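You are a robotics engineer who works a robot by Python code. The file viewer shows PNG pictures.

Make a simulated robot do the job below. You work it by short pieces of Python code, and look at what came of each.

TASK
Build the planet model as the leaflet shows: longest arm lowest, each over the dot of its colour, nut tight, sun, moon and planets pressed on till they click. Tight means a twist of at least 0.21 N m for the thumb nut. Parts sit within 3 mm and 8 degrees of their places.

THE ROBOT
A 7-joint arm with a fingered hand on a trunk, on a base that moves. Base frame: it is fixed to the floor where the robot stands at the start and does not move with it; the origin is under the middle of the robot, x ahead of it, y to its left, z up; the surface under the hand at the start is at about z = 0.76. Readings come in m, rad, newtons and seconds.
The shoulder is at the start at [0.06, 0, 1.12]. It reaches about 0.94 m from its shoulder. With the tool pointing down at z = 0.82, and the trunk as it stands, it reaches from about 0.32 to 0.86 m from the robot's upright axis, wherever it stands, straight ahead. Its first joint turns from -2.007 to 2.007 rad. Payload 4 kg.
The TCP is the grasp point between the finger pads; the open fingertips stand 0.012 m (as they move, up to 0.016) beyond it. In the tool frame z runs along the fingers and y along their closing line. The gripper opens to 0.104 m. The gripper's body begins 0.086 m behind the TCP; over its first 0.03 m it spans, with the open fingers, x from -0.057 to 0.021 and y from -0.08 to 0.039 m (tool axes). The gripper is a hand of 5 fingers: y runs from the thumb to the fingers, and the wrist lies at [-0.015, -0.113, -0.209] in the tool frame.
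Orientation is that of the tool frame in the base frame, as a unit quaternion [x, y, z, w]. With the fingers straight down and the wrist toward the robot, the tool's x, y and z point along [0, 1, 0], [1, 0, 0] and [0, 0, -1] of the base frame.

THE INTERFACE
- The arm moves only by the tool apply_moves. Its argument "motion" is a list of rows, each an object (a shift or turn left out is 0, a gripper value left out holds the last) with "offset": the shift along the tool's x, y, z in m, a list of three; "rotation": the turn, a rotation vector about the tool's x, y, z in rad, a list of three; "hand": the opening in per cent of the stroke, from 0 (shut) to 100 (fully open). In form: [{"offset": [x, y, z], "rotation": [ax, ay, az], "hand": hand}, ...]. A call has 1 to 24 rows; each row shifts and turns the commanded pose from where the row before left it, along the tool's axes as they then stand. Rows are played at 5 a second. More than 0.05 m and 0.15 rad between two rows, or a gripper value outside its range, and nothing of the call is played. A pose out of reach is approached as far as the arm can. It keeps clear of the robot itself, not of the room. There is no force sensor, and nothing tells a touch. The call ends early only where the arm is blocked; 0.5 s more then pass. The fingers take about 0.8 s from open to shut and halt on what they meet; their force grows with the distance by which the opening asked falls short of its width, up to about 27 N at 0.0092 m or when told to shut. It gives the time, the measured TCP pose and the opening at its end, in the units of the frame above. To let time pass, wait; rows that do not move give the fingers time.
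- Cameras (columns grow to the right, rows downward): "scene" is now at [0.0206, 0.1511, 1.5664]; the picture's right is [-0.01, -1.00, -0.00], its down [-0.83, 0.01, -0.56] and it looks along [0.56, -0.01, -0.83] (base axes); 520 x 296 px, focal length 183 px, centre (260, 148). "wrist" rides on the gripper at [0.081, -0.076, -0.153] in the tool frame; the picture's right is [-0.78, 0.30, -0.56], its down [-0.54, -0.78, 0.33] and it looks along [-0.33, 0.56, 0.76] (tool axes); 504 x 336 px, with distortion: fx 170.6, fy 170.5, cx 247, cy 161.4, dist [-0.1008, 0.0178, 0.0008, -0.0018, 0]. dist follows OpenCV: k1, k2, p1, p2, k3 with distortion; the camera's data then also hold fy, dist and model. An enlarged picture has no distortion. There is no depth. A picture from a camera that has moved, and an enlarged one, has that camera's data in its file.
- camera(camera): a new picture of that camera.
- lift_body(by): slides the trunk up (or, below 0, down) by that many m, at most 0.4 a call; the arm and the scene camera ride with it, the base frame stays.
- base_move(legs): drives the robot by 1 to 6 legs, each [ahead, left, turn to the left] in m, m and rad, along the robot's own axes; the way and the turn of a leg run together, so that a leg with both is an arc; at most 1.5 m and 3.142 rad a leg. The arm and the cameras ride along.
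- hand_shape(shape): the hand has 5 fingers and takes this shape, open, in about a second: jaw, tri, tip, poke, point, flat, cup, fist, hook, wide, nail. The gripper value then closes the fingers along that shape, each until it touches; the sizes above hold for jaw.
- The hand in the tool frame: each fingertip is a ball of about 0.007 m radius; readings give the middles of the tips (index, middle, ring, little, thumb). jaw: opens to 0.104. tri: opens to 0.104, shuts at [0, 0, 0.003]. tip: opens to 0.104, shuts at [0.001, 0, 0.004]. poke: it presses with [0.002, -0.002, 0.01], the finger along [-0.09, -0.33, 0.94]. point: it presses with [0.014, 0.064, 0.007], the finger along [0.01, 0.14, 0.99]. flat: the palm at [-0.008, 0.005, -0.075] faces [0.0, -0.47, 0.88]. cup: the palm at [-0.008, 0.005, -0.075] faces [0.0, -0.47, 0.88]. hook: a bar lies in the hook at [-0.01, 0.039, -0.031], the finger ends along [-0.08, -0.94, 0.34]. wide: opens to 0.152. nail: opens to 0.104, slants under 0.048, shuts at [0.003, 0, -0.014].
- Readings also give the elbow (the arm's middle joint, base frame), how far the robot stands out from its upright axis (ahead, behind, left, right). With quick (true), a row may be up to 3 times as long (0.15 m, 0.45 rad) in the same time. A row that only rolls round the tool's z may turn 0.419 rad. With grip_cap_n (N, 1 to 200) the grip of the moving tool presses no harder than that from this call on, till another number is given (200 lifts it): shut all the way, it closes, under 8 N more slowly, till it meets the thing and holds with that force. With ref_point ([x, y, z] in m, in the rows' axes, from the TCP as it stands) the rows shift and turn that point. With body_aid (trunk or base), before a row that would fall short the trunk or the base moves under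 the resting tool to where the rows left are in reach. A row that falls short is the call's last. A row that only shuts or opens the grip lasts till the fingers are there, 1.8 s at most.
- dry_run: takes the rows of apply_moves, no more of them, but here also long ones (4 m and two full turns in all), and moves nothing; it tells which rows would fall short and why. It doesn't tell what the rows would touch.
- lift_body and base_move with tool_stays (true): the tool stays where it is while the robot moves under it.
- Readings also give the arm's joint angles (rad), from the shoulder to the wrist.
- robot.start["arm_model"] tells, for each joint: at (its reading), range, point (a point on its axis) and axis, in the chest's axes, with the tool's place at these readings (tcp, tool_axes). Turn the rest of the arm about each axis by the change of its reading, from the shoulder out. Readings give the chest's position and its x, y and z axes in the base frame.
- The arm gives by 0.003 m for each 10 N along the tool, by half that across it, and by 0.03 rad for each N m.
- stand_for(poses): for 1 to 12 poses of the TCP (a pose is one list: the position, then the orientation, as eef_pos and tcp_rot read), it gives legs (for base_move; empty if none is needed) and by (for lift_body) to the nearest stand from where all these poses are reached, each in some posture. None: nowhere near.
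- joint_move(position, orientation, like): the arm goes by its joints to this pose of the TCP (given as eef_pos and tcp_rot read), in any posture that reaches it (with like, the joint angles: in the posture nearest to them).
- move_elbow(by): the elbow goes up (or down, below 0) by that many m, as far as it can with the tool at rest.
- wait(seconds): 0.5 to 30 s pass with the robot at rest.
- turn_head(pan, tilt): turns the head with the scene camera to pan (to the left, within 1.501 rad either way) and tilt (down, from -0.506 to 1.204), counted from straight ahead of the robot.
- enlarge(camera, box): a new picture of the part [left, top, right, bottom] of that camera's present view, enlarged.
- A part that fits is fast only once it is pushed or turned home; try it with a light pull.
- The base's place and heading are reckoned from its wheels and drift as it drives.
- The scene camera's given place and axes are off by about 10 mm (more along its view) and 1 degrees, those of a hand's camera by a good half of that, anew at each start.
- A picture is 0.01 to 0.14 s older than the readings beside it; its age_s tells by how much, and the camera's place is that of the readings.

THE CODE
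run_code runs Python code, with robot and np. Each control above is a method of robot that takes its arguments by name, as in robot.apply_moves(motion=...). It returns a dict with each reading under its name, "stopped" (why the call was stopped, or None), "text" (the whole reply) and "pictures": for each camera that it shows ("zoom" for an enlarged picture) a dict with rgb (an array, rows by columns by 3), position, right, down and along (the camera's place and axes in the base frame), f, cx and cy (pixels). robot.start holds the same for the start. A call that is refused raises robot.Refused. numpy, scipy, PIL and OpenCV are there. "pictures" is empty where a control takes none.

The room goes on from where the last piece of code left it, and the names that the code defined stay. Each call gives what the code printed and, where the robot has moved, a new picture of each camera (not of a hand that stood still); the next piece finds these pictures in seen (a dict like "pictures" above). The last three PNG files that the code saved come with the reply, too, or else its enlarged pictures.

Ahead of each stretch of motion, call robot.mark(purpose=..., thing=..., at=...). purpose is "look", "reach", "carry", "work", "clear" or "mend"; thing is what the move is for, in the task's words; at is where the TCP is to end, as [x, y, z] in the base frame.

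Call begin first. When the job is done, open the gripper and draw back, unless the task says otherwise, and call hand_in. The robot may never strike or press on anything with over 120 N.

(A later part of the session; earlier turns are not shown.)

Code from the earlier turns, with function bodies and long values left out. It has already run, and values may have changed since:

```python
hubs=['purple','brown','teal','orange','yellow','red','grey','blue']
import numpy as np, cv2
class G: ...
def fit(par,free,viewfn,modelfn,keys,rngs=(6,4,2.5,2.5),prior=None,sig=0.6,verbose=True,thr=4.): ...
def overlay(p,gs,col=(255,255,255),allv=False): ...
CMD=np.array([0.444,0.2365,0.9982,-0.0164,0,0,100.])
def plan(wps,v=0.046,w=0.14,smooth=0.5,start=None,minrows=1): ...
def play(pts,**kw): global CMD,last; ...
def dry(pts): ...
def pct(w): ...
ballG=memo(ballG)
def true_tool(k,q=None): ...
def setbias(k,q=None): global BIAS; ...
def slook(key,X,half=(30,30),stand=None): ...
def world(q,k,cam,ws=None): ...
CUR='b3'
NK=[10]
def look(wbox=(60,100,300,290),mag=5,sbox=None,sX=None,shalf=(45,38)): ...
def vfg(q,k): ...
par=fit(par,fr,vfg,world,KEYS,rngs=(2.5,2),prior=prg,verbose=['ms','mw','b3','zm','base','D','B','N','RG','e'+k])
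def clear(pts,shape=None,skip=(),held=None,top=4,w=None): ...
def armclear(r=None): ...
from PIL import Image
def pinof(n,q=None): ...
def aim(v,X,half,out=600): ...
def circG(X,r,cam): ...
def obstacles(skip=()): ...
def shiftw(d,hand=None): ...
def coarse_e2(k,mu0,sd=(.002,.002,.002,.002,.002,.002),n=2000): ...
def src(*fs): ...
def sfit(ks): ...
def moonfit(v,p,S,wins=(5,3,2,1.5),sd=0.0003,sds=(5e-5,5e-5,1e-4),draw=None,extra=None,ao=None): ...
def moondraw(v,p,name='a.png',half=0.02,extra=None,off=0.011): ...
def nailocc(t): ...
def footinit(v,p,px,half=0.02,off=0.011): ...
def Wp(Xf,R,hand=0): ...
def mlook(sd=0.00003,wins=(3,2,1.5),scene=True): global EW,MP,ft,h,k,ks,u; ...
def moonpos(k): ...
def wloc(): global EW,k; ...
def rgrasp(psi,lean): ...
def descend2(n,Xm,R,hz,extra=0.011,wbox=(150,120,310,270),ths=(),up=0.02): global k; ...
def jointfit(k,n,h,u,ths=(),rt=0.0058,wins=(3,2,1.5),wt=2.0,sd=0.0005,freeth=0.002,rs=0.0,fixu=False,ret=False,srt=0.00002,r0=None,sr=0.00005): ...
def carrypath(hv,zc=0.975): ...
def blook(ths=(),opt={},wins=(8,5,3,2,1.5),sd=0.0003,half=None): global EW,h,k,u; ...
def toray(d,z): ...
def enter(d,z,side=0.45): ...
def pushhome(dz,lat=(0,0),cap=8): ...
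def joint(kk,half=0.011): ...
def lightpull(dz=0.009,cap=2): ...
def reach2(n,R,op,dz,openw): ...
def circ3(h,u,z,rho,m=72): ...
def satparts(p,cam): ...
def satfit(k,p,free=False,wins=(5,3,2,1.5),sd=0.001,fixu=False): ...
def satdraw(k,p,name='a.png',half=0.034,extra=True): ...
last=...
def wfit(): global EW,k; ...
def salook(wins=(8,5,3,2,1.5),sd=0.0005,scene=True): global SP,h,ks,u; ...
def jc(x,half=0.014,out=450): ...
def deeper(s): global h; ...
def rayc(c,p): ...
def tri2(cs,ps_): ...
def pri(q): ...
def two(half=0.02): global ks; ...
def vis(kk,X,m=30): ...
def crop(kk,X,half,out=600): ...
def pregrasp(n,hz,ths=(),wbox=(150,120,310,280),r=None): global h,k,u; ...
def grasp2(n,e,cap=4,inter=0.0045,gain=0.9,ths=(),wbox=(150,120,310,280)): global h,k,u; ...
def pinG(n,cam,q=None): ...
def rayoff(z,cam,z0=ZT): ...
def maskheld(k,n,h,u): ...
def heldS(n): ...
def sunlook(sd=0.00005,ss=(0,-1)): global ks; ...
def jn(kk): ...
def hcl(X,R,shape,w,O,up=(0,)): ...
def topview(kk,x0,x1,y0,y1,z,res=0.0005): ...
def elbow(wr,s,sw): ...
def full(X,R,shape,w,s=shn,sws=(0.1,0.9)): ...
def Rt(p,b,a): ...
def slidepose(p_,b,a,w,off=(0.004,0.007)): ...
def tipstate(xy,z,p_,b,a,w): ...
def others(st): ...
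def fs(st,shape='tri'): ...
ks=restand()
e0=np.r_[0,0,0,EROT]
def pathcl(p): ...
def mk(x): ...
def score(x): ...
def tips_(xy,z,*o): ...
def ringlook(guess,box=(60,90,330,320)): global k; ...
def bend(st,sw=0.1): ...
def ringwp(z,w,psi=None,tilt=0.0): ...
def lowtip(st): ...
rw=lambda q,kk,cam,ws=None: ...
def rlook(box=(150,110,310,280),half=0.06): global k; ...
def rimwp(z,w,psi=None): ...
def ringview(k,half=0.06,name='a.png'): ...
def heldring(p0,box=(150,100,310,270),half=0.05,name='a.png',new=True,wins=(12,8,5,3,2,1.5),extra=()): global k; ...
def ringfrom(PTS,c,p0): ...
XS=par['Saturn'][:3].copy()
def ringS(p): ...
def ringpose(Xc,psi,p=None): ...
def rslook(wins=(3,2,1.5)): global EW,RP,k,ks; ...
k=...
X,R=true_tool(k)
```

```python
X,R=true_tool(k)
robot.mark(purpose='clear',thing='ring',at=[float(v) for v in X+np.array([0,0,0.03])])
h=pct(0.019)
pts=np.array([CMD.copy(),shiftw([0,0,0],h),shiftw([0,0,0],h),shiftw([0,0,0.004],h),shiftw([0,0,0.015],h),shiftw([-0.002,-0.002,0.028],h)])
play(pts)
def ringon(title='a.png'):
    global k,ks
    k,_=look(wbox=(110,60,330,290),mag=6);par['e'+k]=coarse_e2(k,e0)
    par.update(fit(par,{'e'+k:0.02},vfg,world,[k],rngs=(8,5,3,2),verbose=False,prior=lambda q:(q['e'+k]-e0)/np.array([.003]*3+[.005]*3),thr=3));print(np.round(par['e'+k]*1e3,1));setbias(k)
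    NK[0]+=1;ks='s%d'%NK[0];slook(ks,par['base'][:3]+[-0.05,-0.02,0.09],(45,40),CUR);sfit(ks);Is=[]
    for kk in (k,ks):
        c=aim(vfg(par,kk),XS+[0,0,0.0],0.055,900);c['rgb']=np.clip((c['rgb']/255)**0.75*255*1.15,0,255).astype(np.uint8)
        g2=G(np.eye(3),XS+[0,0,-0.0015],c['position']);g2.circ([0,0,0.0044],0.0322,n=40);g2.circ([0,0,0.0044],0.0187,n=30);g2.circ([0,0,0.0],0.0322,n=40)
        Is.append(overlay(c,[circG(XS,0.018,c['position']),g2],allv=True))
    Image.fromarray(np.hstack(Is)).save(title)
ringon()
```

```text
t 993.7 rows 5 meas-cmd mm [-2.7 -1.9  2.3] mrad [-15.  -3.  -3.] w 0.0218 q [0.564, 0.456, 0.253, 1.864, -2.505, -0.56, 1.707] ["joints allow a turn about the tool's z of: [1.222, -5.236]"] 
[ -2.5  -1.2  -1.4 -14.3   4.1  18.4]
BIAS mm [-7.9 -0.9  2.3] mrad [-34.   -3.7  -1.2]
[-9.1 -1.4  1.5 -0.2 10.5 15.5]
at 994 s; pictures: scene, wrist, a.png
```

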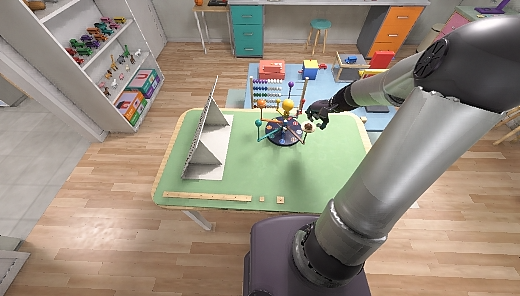

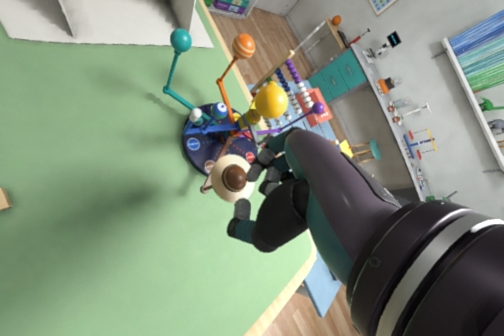

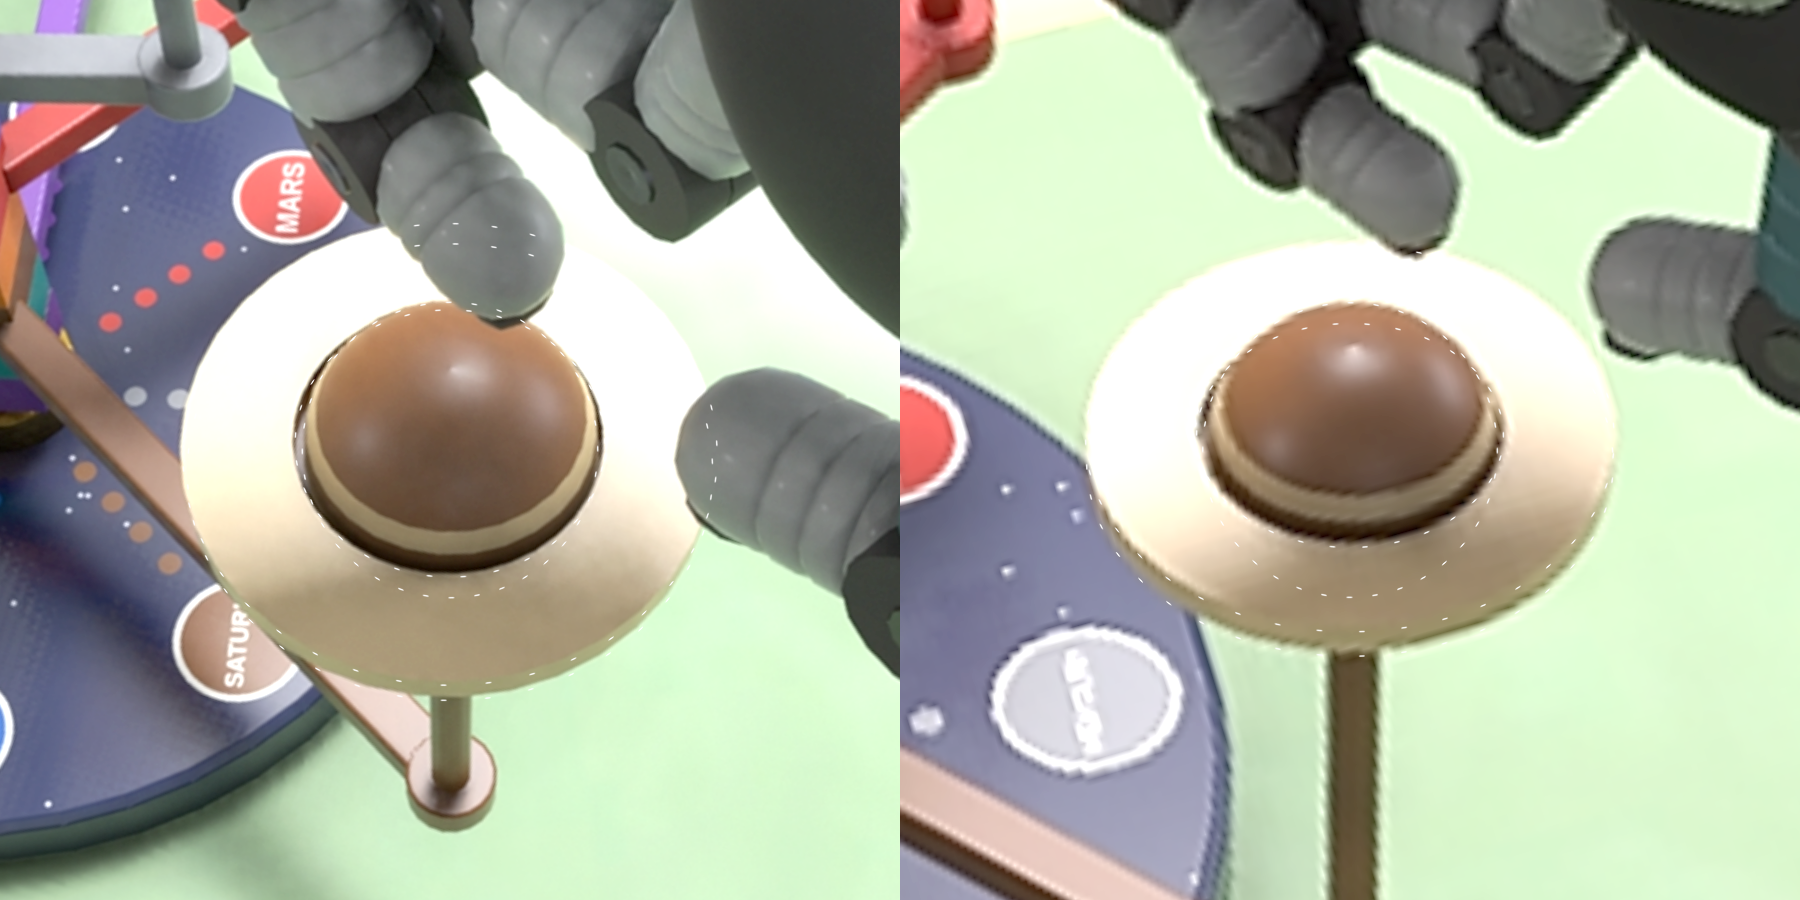

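```python
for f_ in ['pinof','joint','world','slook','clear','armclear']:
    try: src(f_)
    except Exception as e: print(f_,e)
z1=robot.enlarge(camera='wrist',box=[150,15,350,215])['pictures']['zoom']
z2=robot.enlarge(camera='scene',box=[245,78,325,150])['pictures']['zoom']
a_=Image.fromarray(z1['rgb']);b_=Image.fromarray(z2['rgb']);print(a_.size,b_.size)
a_=a_.resize((900,int(900*a_.size[1]/a_.size[0])),Image.LANCZOS);b_=b_.resize((900,int(900*b_.size[1]/b_.size[0])),Image.LANCZOS)
I_=Image.new('RGB',(1800,max(a_.size[1],b_.size[1])));I_.paste(a_,(0,0));I_.paste(b_,(900,0));I_.save('a.png')
```

```text
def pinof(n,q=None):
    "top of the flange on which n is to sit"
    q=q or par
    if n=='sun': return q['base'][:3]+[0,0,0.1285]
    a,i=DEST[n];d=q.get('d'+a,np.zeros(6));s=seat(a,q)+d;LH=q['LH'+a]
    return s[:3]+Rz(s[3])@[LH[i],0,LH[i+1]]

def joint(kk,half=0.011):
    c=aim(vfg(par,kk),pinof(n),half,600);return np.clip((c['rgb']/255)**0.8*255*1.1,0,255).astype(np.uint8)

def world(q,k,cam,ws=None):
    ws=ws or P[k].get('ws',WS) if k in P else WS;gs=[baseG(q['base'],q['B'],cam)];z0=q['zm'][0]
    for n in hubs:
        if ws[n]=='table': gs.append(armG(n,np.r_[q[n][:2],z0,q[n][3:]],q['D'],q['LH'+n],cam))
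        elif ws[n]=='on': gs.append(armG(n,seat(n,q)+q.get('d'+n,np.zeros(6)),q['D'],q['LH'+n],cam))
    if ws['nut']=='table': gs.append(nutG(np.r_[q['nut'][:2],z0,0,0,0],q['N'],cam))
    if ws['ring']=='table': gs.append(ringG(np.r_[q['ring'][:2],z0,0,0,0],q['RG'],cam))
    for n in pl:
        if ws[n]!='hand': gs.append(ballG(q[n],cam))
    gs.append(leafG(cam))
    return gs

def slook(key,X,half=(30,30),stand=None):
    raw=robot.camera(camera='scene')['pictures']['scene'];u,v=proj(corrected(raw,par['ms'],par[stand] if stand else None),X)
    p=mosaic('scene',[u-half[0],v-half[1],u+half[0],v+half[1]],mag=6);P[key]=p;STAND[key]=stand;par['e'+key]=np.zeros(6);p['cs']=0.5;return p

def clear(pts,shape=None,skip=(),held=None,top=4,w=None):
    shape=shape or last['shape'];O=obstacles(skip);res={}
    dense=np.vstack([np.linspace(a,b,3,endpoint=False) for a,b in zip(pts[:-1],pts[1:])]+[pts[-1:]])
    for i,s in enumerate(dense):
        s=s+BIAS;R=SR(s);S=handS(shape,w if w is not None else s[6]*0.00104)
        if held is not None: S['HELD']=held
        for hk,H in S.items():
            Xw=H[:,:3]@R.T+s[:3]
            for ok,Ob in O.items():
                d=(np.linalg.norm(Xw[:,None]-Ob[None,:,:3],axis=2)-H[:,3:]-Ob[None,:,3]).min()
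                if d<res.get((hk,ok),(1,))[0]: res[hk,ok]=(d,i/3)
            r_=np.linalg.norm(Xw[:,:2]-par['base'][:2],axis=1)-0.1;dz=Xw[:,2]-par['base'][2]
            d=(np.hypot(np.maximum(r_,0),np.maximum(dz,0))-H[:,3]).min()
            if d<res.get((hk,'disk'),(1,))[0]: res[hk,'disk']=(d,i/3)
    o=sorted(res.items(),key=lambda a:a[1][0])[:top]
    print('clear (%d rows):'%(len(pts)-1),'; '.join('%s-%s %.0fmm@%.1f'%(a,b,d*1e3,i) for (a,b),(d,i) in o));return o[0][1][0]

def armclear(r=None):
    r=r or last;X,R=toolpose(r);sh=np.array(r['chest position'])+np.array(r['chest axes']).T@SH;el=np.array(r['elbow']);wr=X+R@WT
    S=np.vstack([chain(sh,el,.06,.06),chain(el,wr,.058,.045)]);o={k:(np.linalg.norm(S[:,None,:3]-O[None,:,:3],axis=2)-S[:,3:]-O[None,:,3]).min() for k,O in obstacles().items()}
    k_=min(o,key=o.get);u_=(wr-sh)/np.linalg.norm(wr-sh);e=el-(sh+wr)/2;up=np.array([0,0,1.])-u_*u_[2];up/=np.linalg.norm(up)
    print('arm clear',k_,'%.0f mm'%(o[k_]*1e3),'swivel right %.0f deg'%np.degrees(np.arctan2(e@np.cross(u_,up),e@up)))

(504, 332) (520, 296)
at 994 s; pictures: a.png
```

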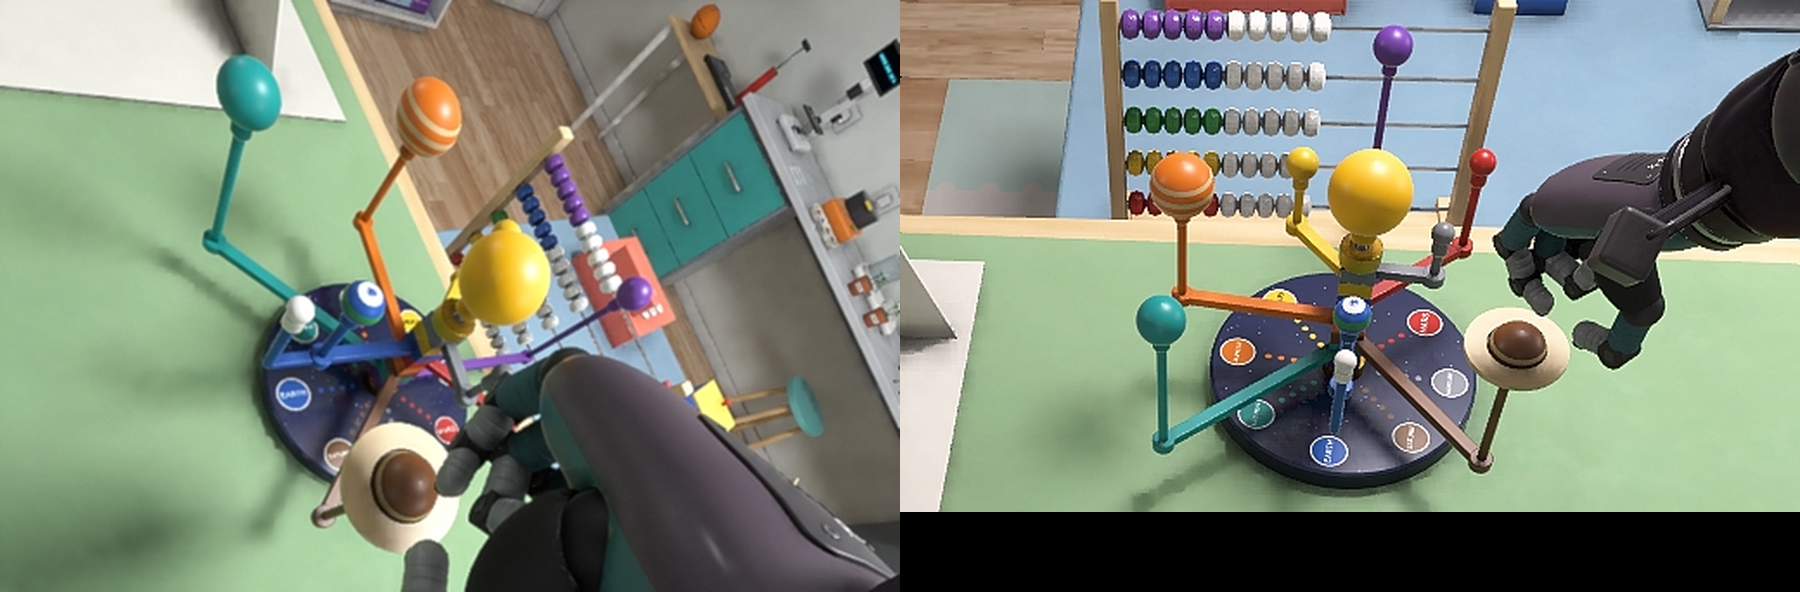

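```python
for a in hubs: print(a,np.round(par.get('d'+a,np.zeros(6))[:3]*1e3,1),np.round(np.degrees(par.get('d'+a,np.zeros(6))[3:]),1))
print(CMD, list(obstacles().keys()))
sA=shiftw([-0.02,-0.02,0.025],hand=45)
sB=CMD.copy();sB[:3]=[0.44,-0.14,1.05];sB[6]=100
ptsB=plan([sA,sB],v=0.035,smooth=0.5)
clear(ptsB);dry(ptsB)
import os;print([f for f in os.listdir('.') if f.endswith('.png')])
```

```text
purple [-0.2 -0.3 -0.2] [-0.2  0.   0. ]
brown [-0.1  0.2 -0. ] [-0.2  0.  -0. ]
teal [-0.1  0.2 -0. ] [0.1 0.  0. ]
orange [ 0.   0.2 -0. ] [0.2 0.  0. ]
yellow [-0.2 -0.  -0.3] [-0.3 -0.   0. ]
red [ 0.1  0.1 -0. ] [0.1 0.  0. ]
grey [-0.3  0.1 -0. ] [-0.2  0.  -0. ]
blue [ 0.   0.1 -0.2] [ 0.2 -0.  -0. ]
[ 0.539  -0.0502  0.9813  0.5785 -0.0551  0.0629 18.2692] ['post', 'purple', 'brown', 'teal', 'orange', 'yellow', 'red', 'grey', 'blue', 'Uranus', 'Mars', 'Venus', 'Saturn', 'Mercury', 'Neptune', 'Earth', 'Jupiter', 'moon', 'sun', 'leaflet', 'nut']
clear (6 rows): index-Saturn 21mm@0.0; thumb-Saturn 41mm@0.0; curl-Saturn 51mm@0.0; index-brown 61mm@0.0
dry: every row is in reach
fingertips at the last pose, as now bent (base frame): [[0.449, -0.127, 1.063], [0.44, -0.146, 1.097], [0.446, -0.161, 1.107], [0.452, -0.171, 1.113], [0.419, -0.146, 1.066]]
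['leaf.png', 'a.png', 'c.png', 'z1.png', 'b.png']
at 994 s; pictures: scene, wrist
```

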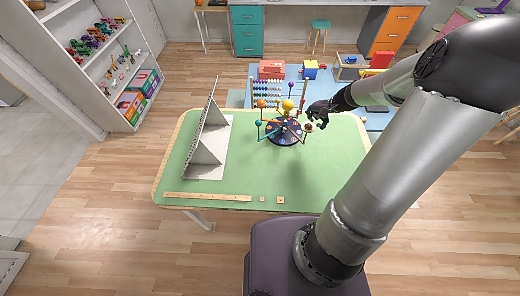

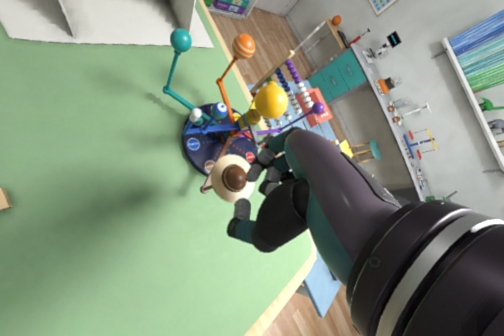

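```python
L_=Image.open('leaf.png');print(L_.size)
if L_.size[0]>1800: L_=L_.resize((1800,int(1800*L_.size[1]/L_.size[0])),Image.LANCZOS)
L_.save('c.png')
NK[0]+=1;ks='s%d'%NK[0];slook(ks,par['base'][:3]+[0.0,0.0,0.1],(48,42),CUR);sfit(ks)
tiles=[]
for nm in ['sun','Mercury','Venus','Earth','moon','Mars','Jupiter','Saturn','Uranus','Neptune']:
    Xp=pinof(nm);c=aim(vfg(par,ks),Xp+[0,0,0.008],0.028,360);t_=np.clip((c['rgb']/255)**0.8*255*1.1,0,255).astype(np.uint8)
    t_=np.array(overlay(dict(c,rgb=t_),[ballG(par[nm],c['position'])],allv=True));cv2.putText(t_,nm,(5,20),0,0.7,(0,0,0),2);tiles.append(t_)
Image.fromarray(np.vstack([np.hstack(tiles[:5]),np.hstack(tiles[5:])])).save('a.png')
```

```text
(2100, 1500)
[-9.4 -1.5  1.7 -0.3 10.7 15.9]
at 994 s; pictures: c.png, a.png
```

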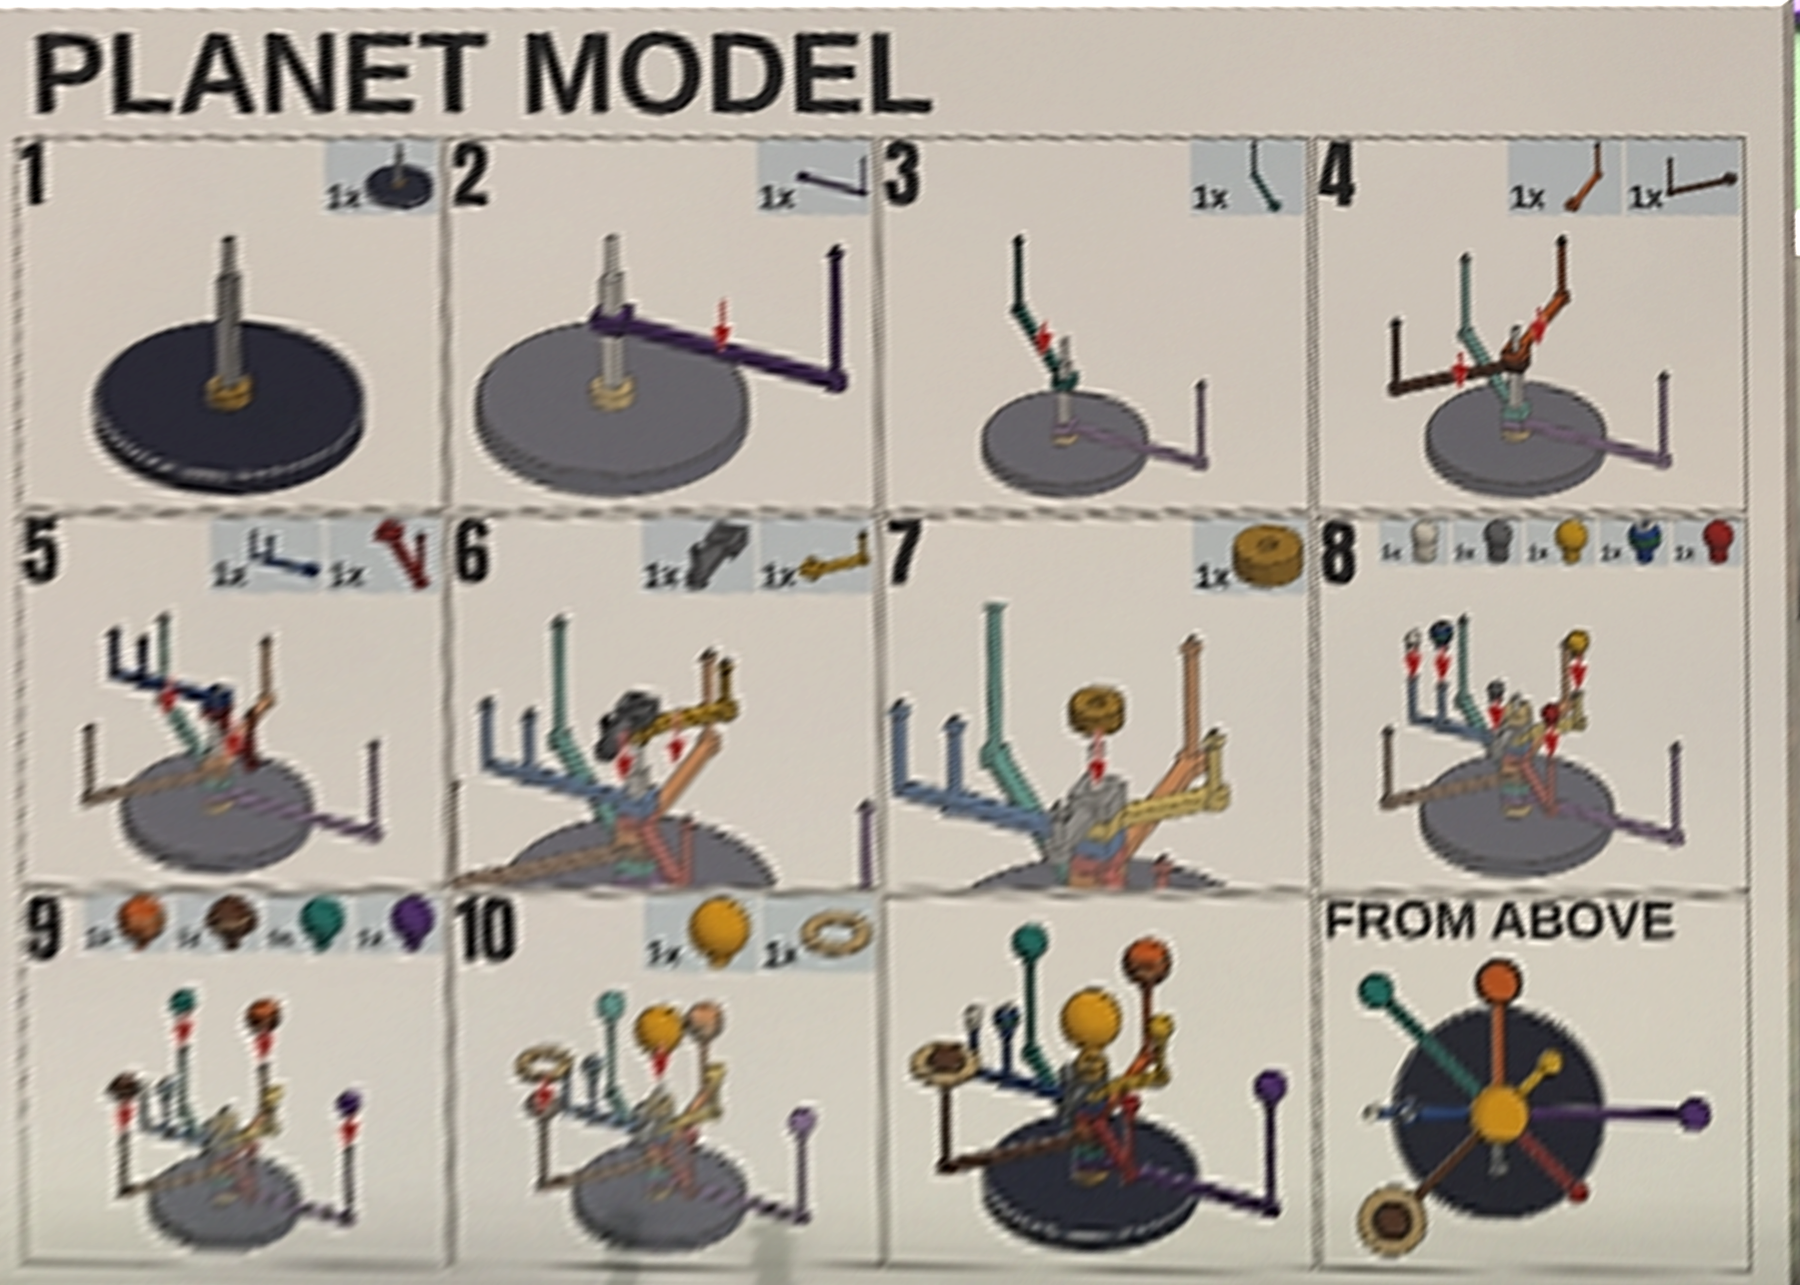

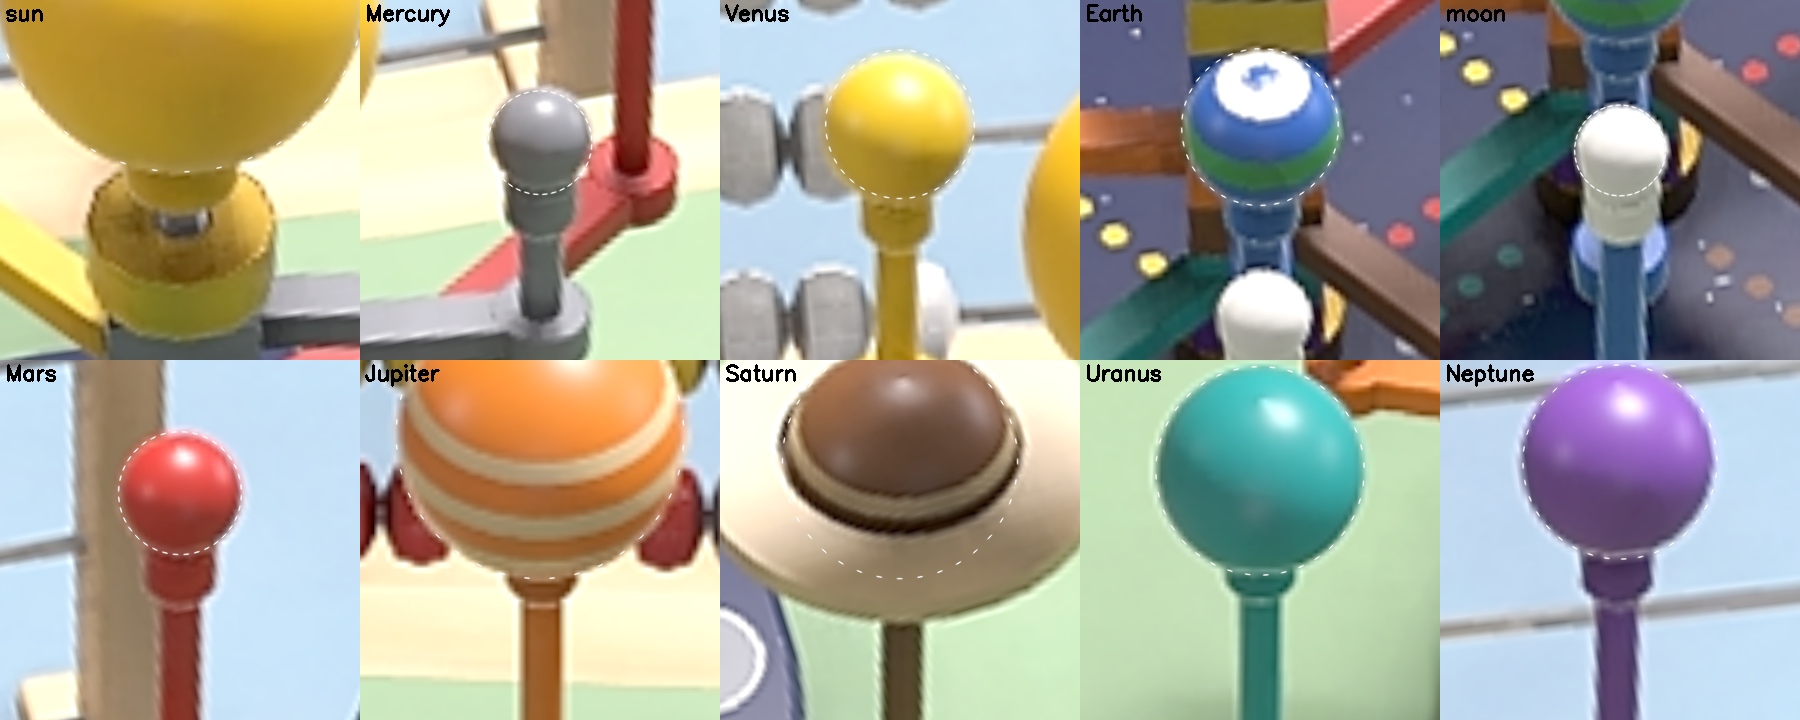

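```python
robot.mark(purpose='clear',thing='planet model',at=[0.44,-0.14,1.05])
play(ptsB,grip_cap_n=200);armclear()
k,_=look(wbox=(130,40,330,240),mag=6);par['e'+k]=coarse_e2(k,e0)
par.update(fit(par,{'e'+k:0.02},vfg,world,[k],rngs=(8,5,3,2),verbose=False,prior=lambda q:(q['e'+k]-e0)/np.array([.003]*3+[.005]*3),thr=3));print(np.round(par['e'+k]*1e3,1))
NK[0]+=1;ks='s%d'%NK[0];slook(ks,par['base'][:3]+[0.0,0.0,0.1],(48,42),CUR);sfit(ks);Is=[];Js=[]
for kk in (k,ks):
    c=aim(vfg(par,kk),par['base'][:3]+[0,0,0.1],0.21,900);Is.append(np.array(c['rgb']).astype(np.uint8))
    c=aim(vfg(par,kk),XS+[0,0,-0.004],0.045,700);c['rgb']=np.clip((c['rgb']/255)**0.9*255,0,255).astype(np.uint8)
    g2=G(np.eye(3),XS+[0,0,-0.0015],c['position']);g2.circ([0,0,0.0044],0.0322,n=40);g2.circ([0,0,0.0044],0.0187,n=30);g2.circ([0,0,0.0],0.0322,n=40)
    Js.append(np.array(overlay(c,[circG(XS,0.018,c['position']),g2],allv=True)))
Image.fromarray(np.hstack(Is)).save('a.png');Image.fromarray(np.hstack(Js)).save('b.png')
```

```text
t 996.1 rows 6 meas-cmd mm [-3.4 -0.8  1.3] mrad [-15.  -4.  -1.] w 0.0972 q [0.803, 0.222, 0.136, 1.937, -2.482, -0.888, 1.489] ["joints allow a turn about the tool's z of: [0.698, -4.887]"] 
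arm clear Saturn 346 mm swivel right 2 deg
[ -3.1  -3.3  -3.7 -15.2   4.9  15.1]
[-9.3 -1.4  1.7 -0.2 10.7 15.8]
at 1003 s; pictures: scene, wrist, a.png, b.png
```

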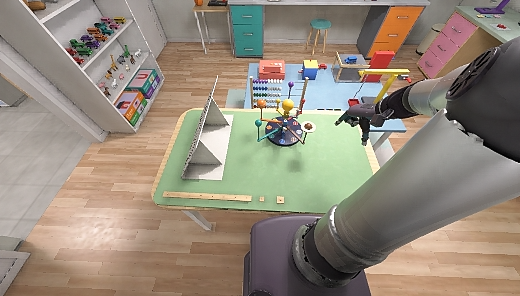

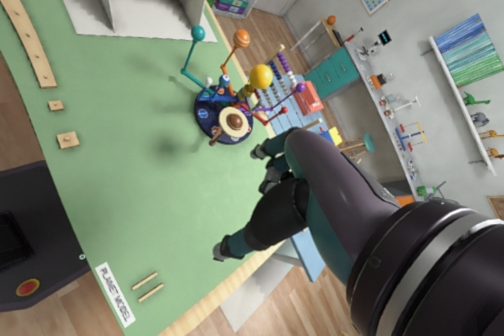

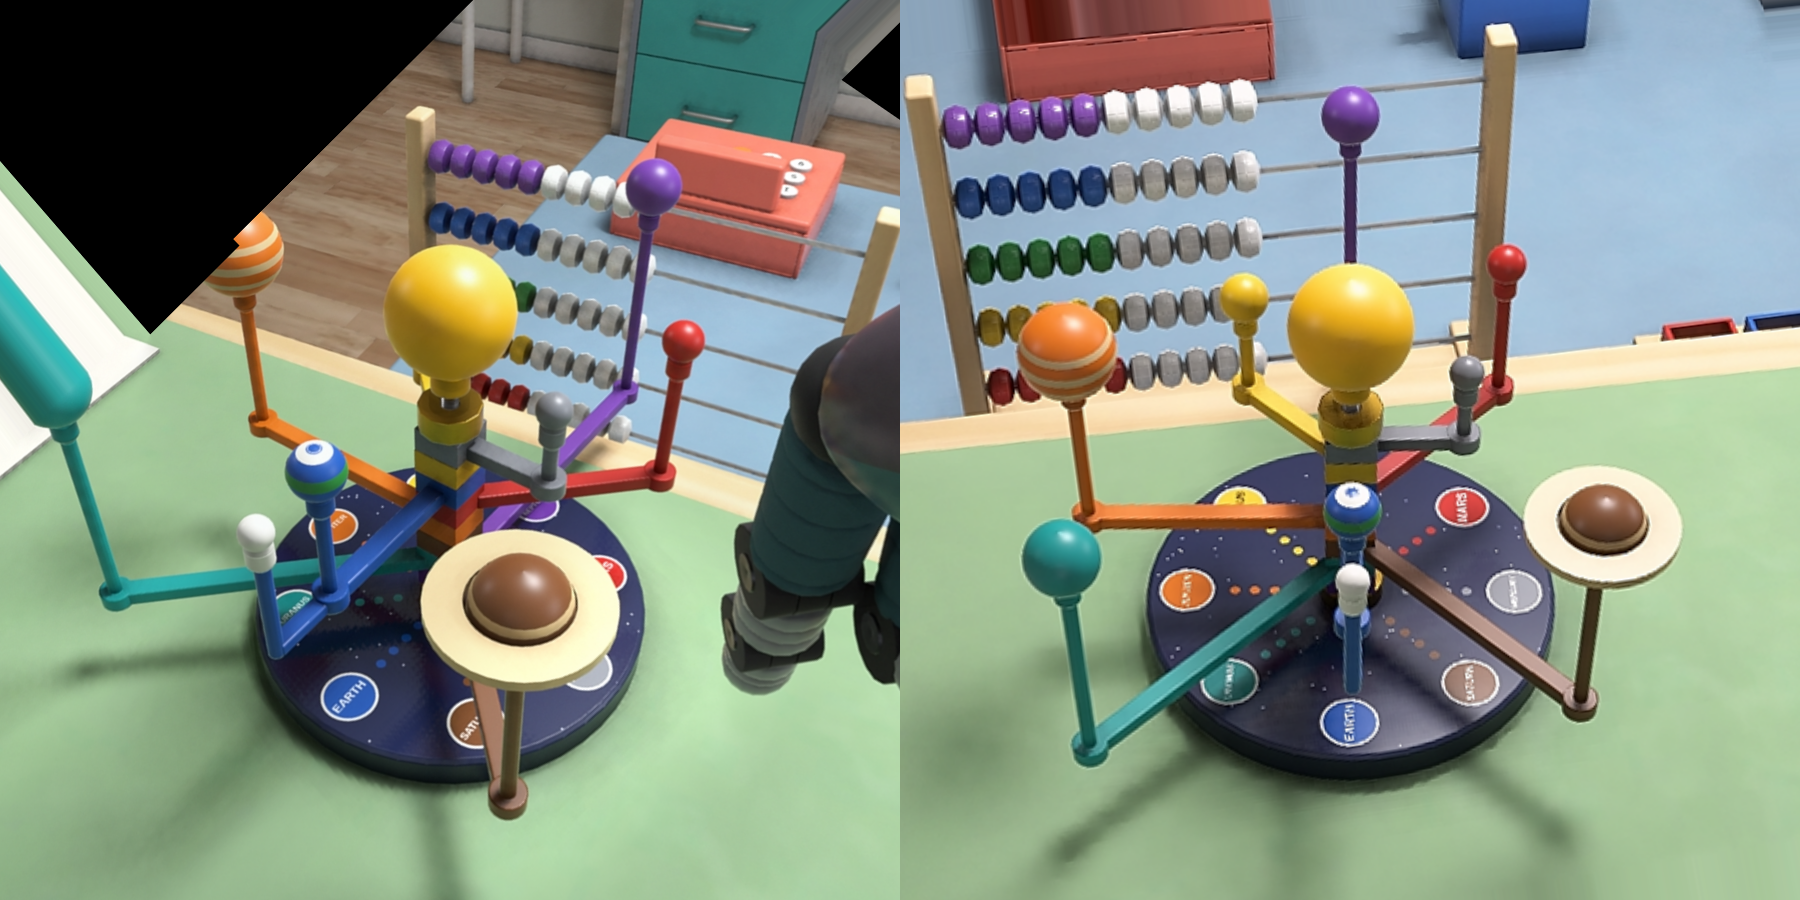

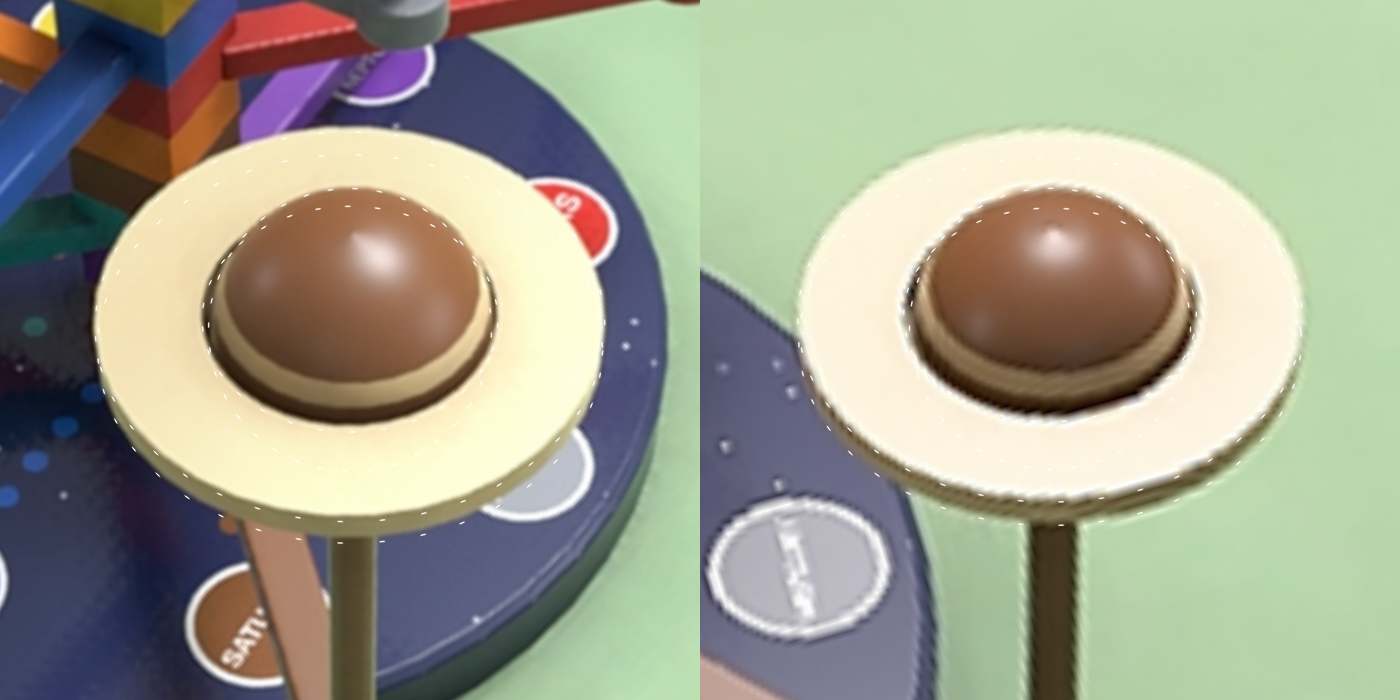

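Request:
hand_in()

```text
Handed in.
```

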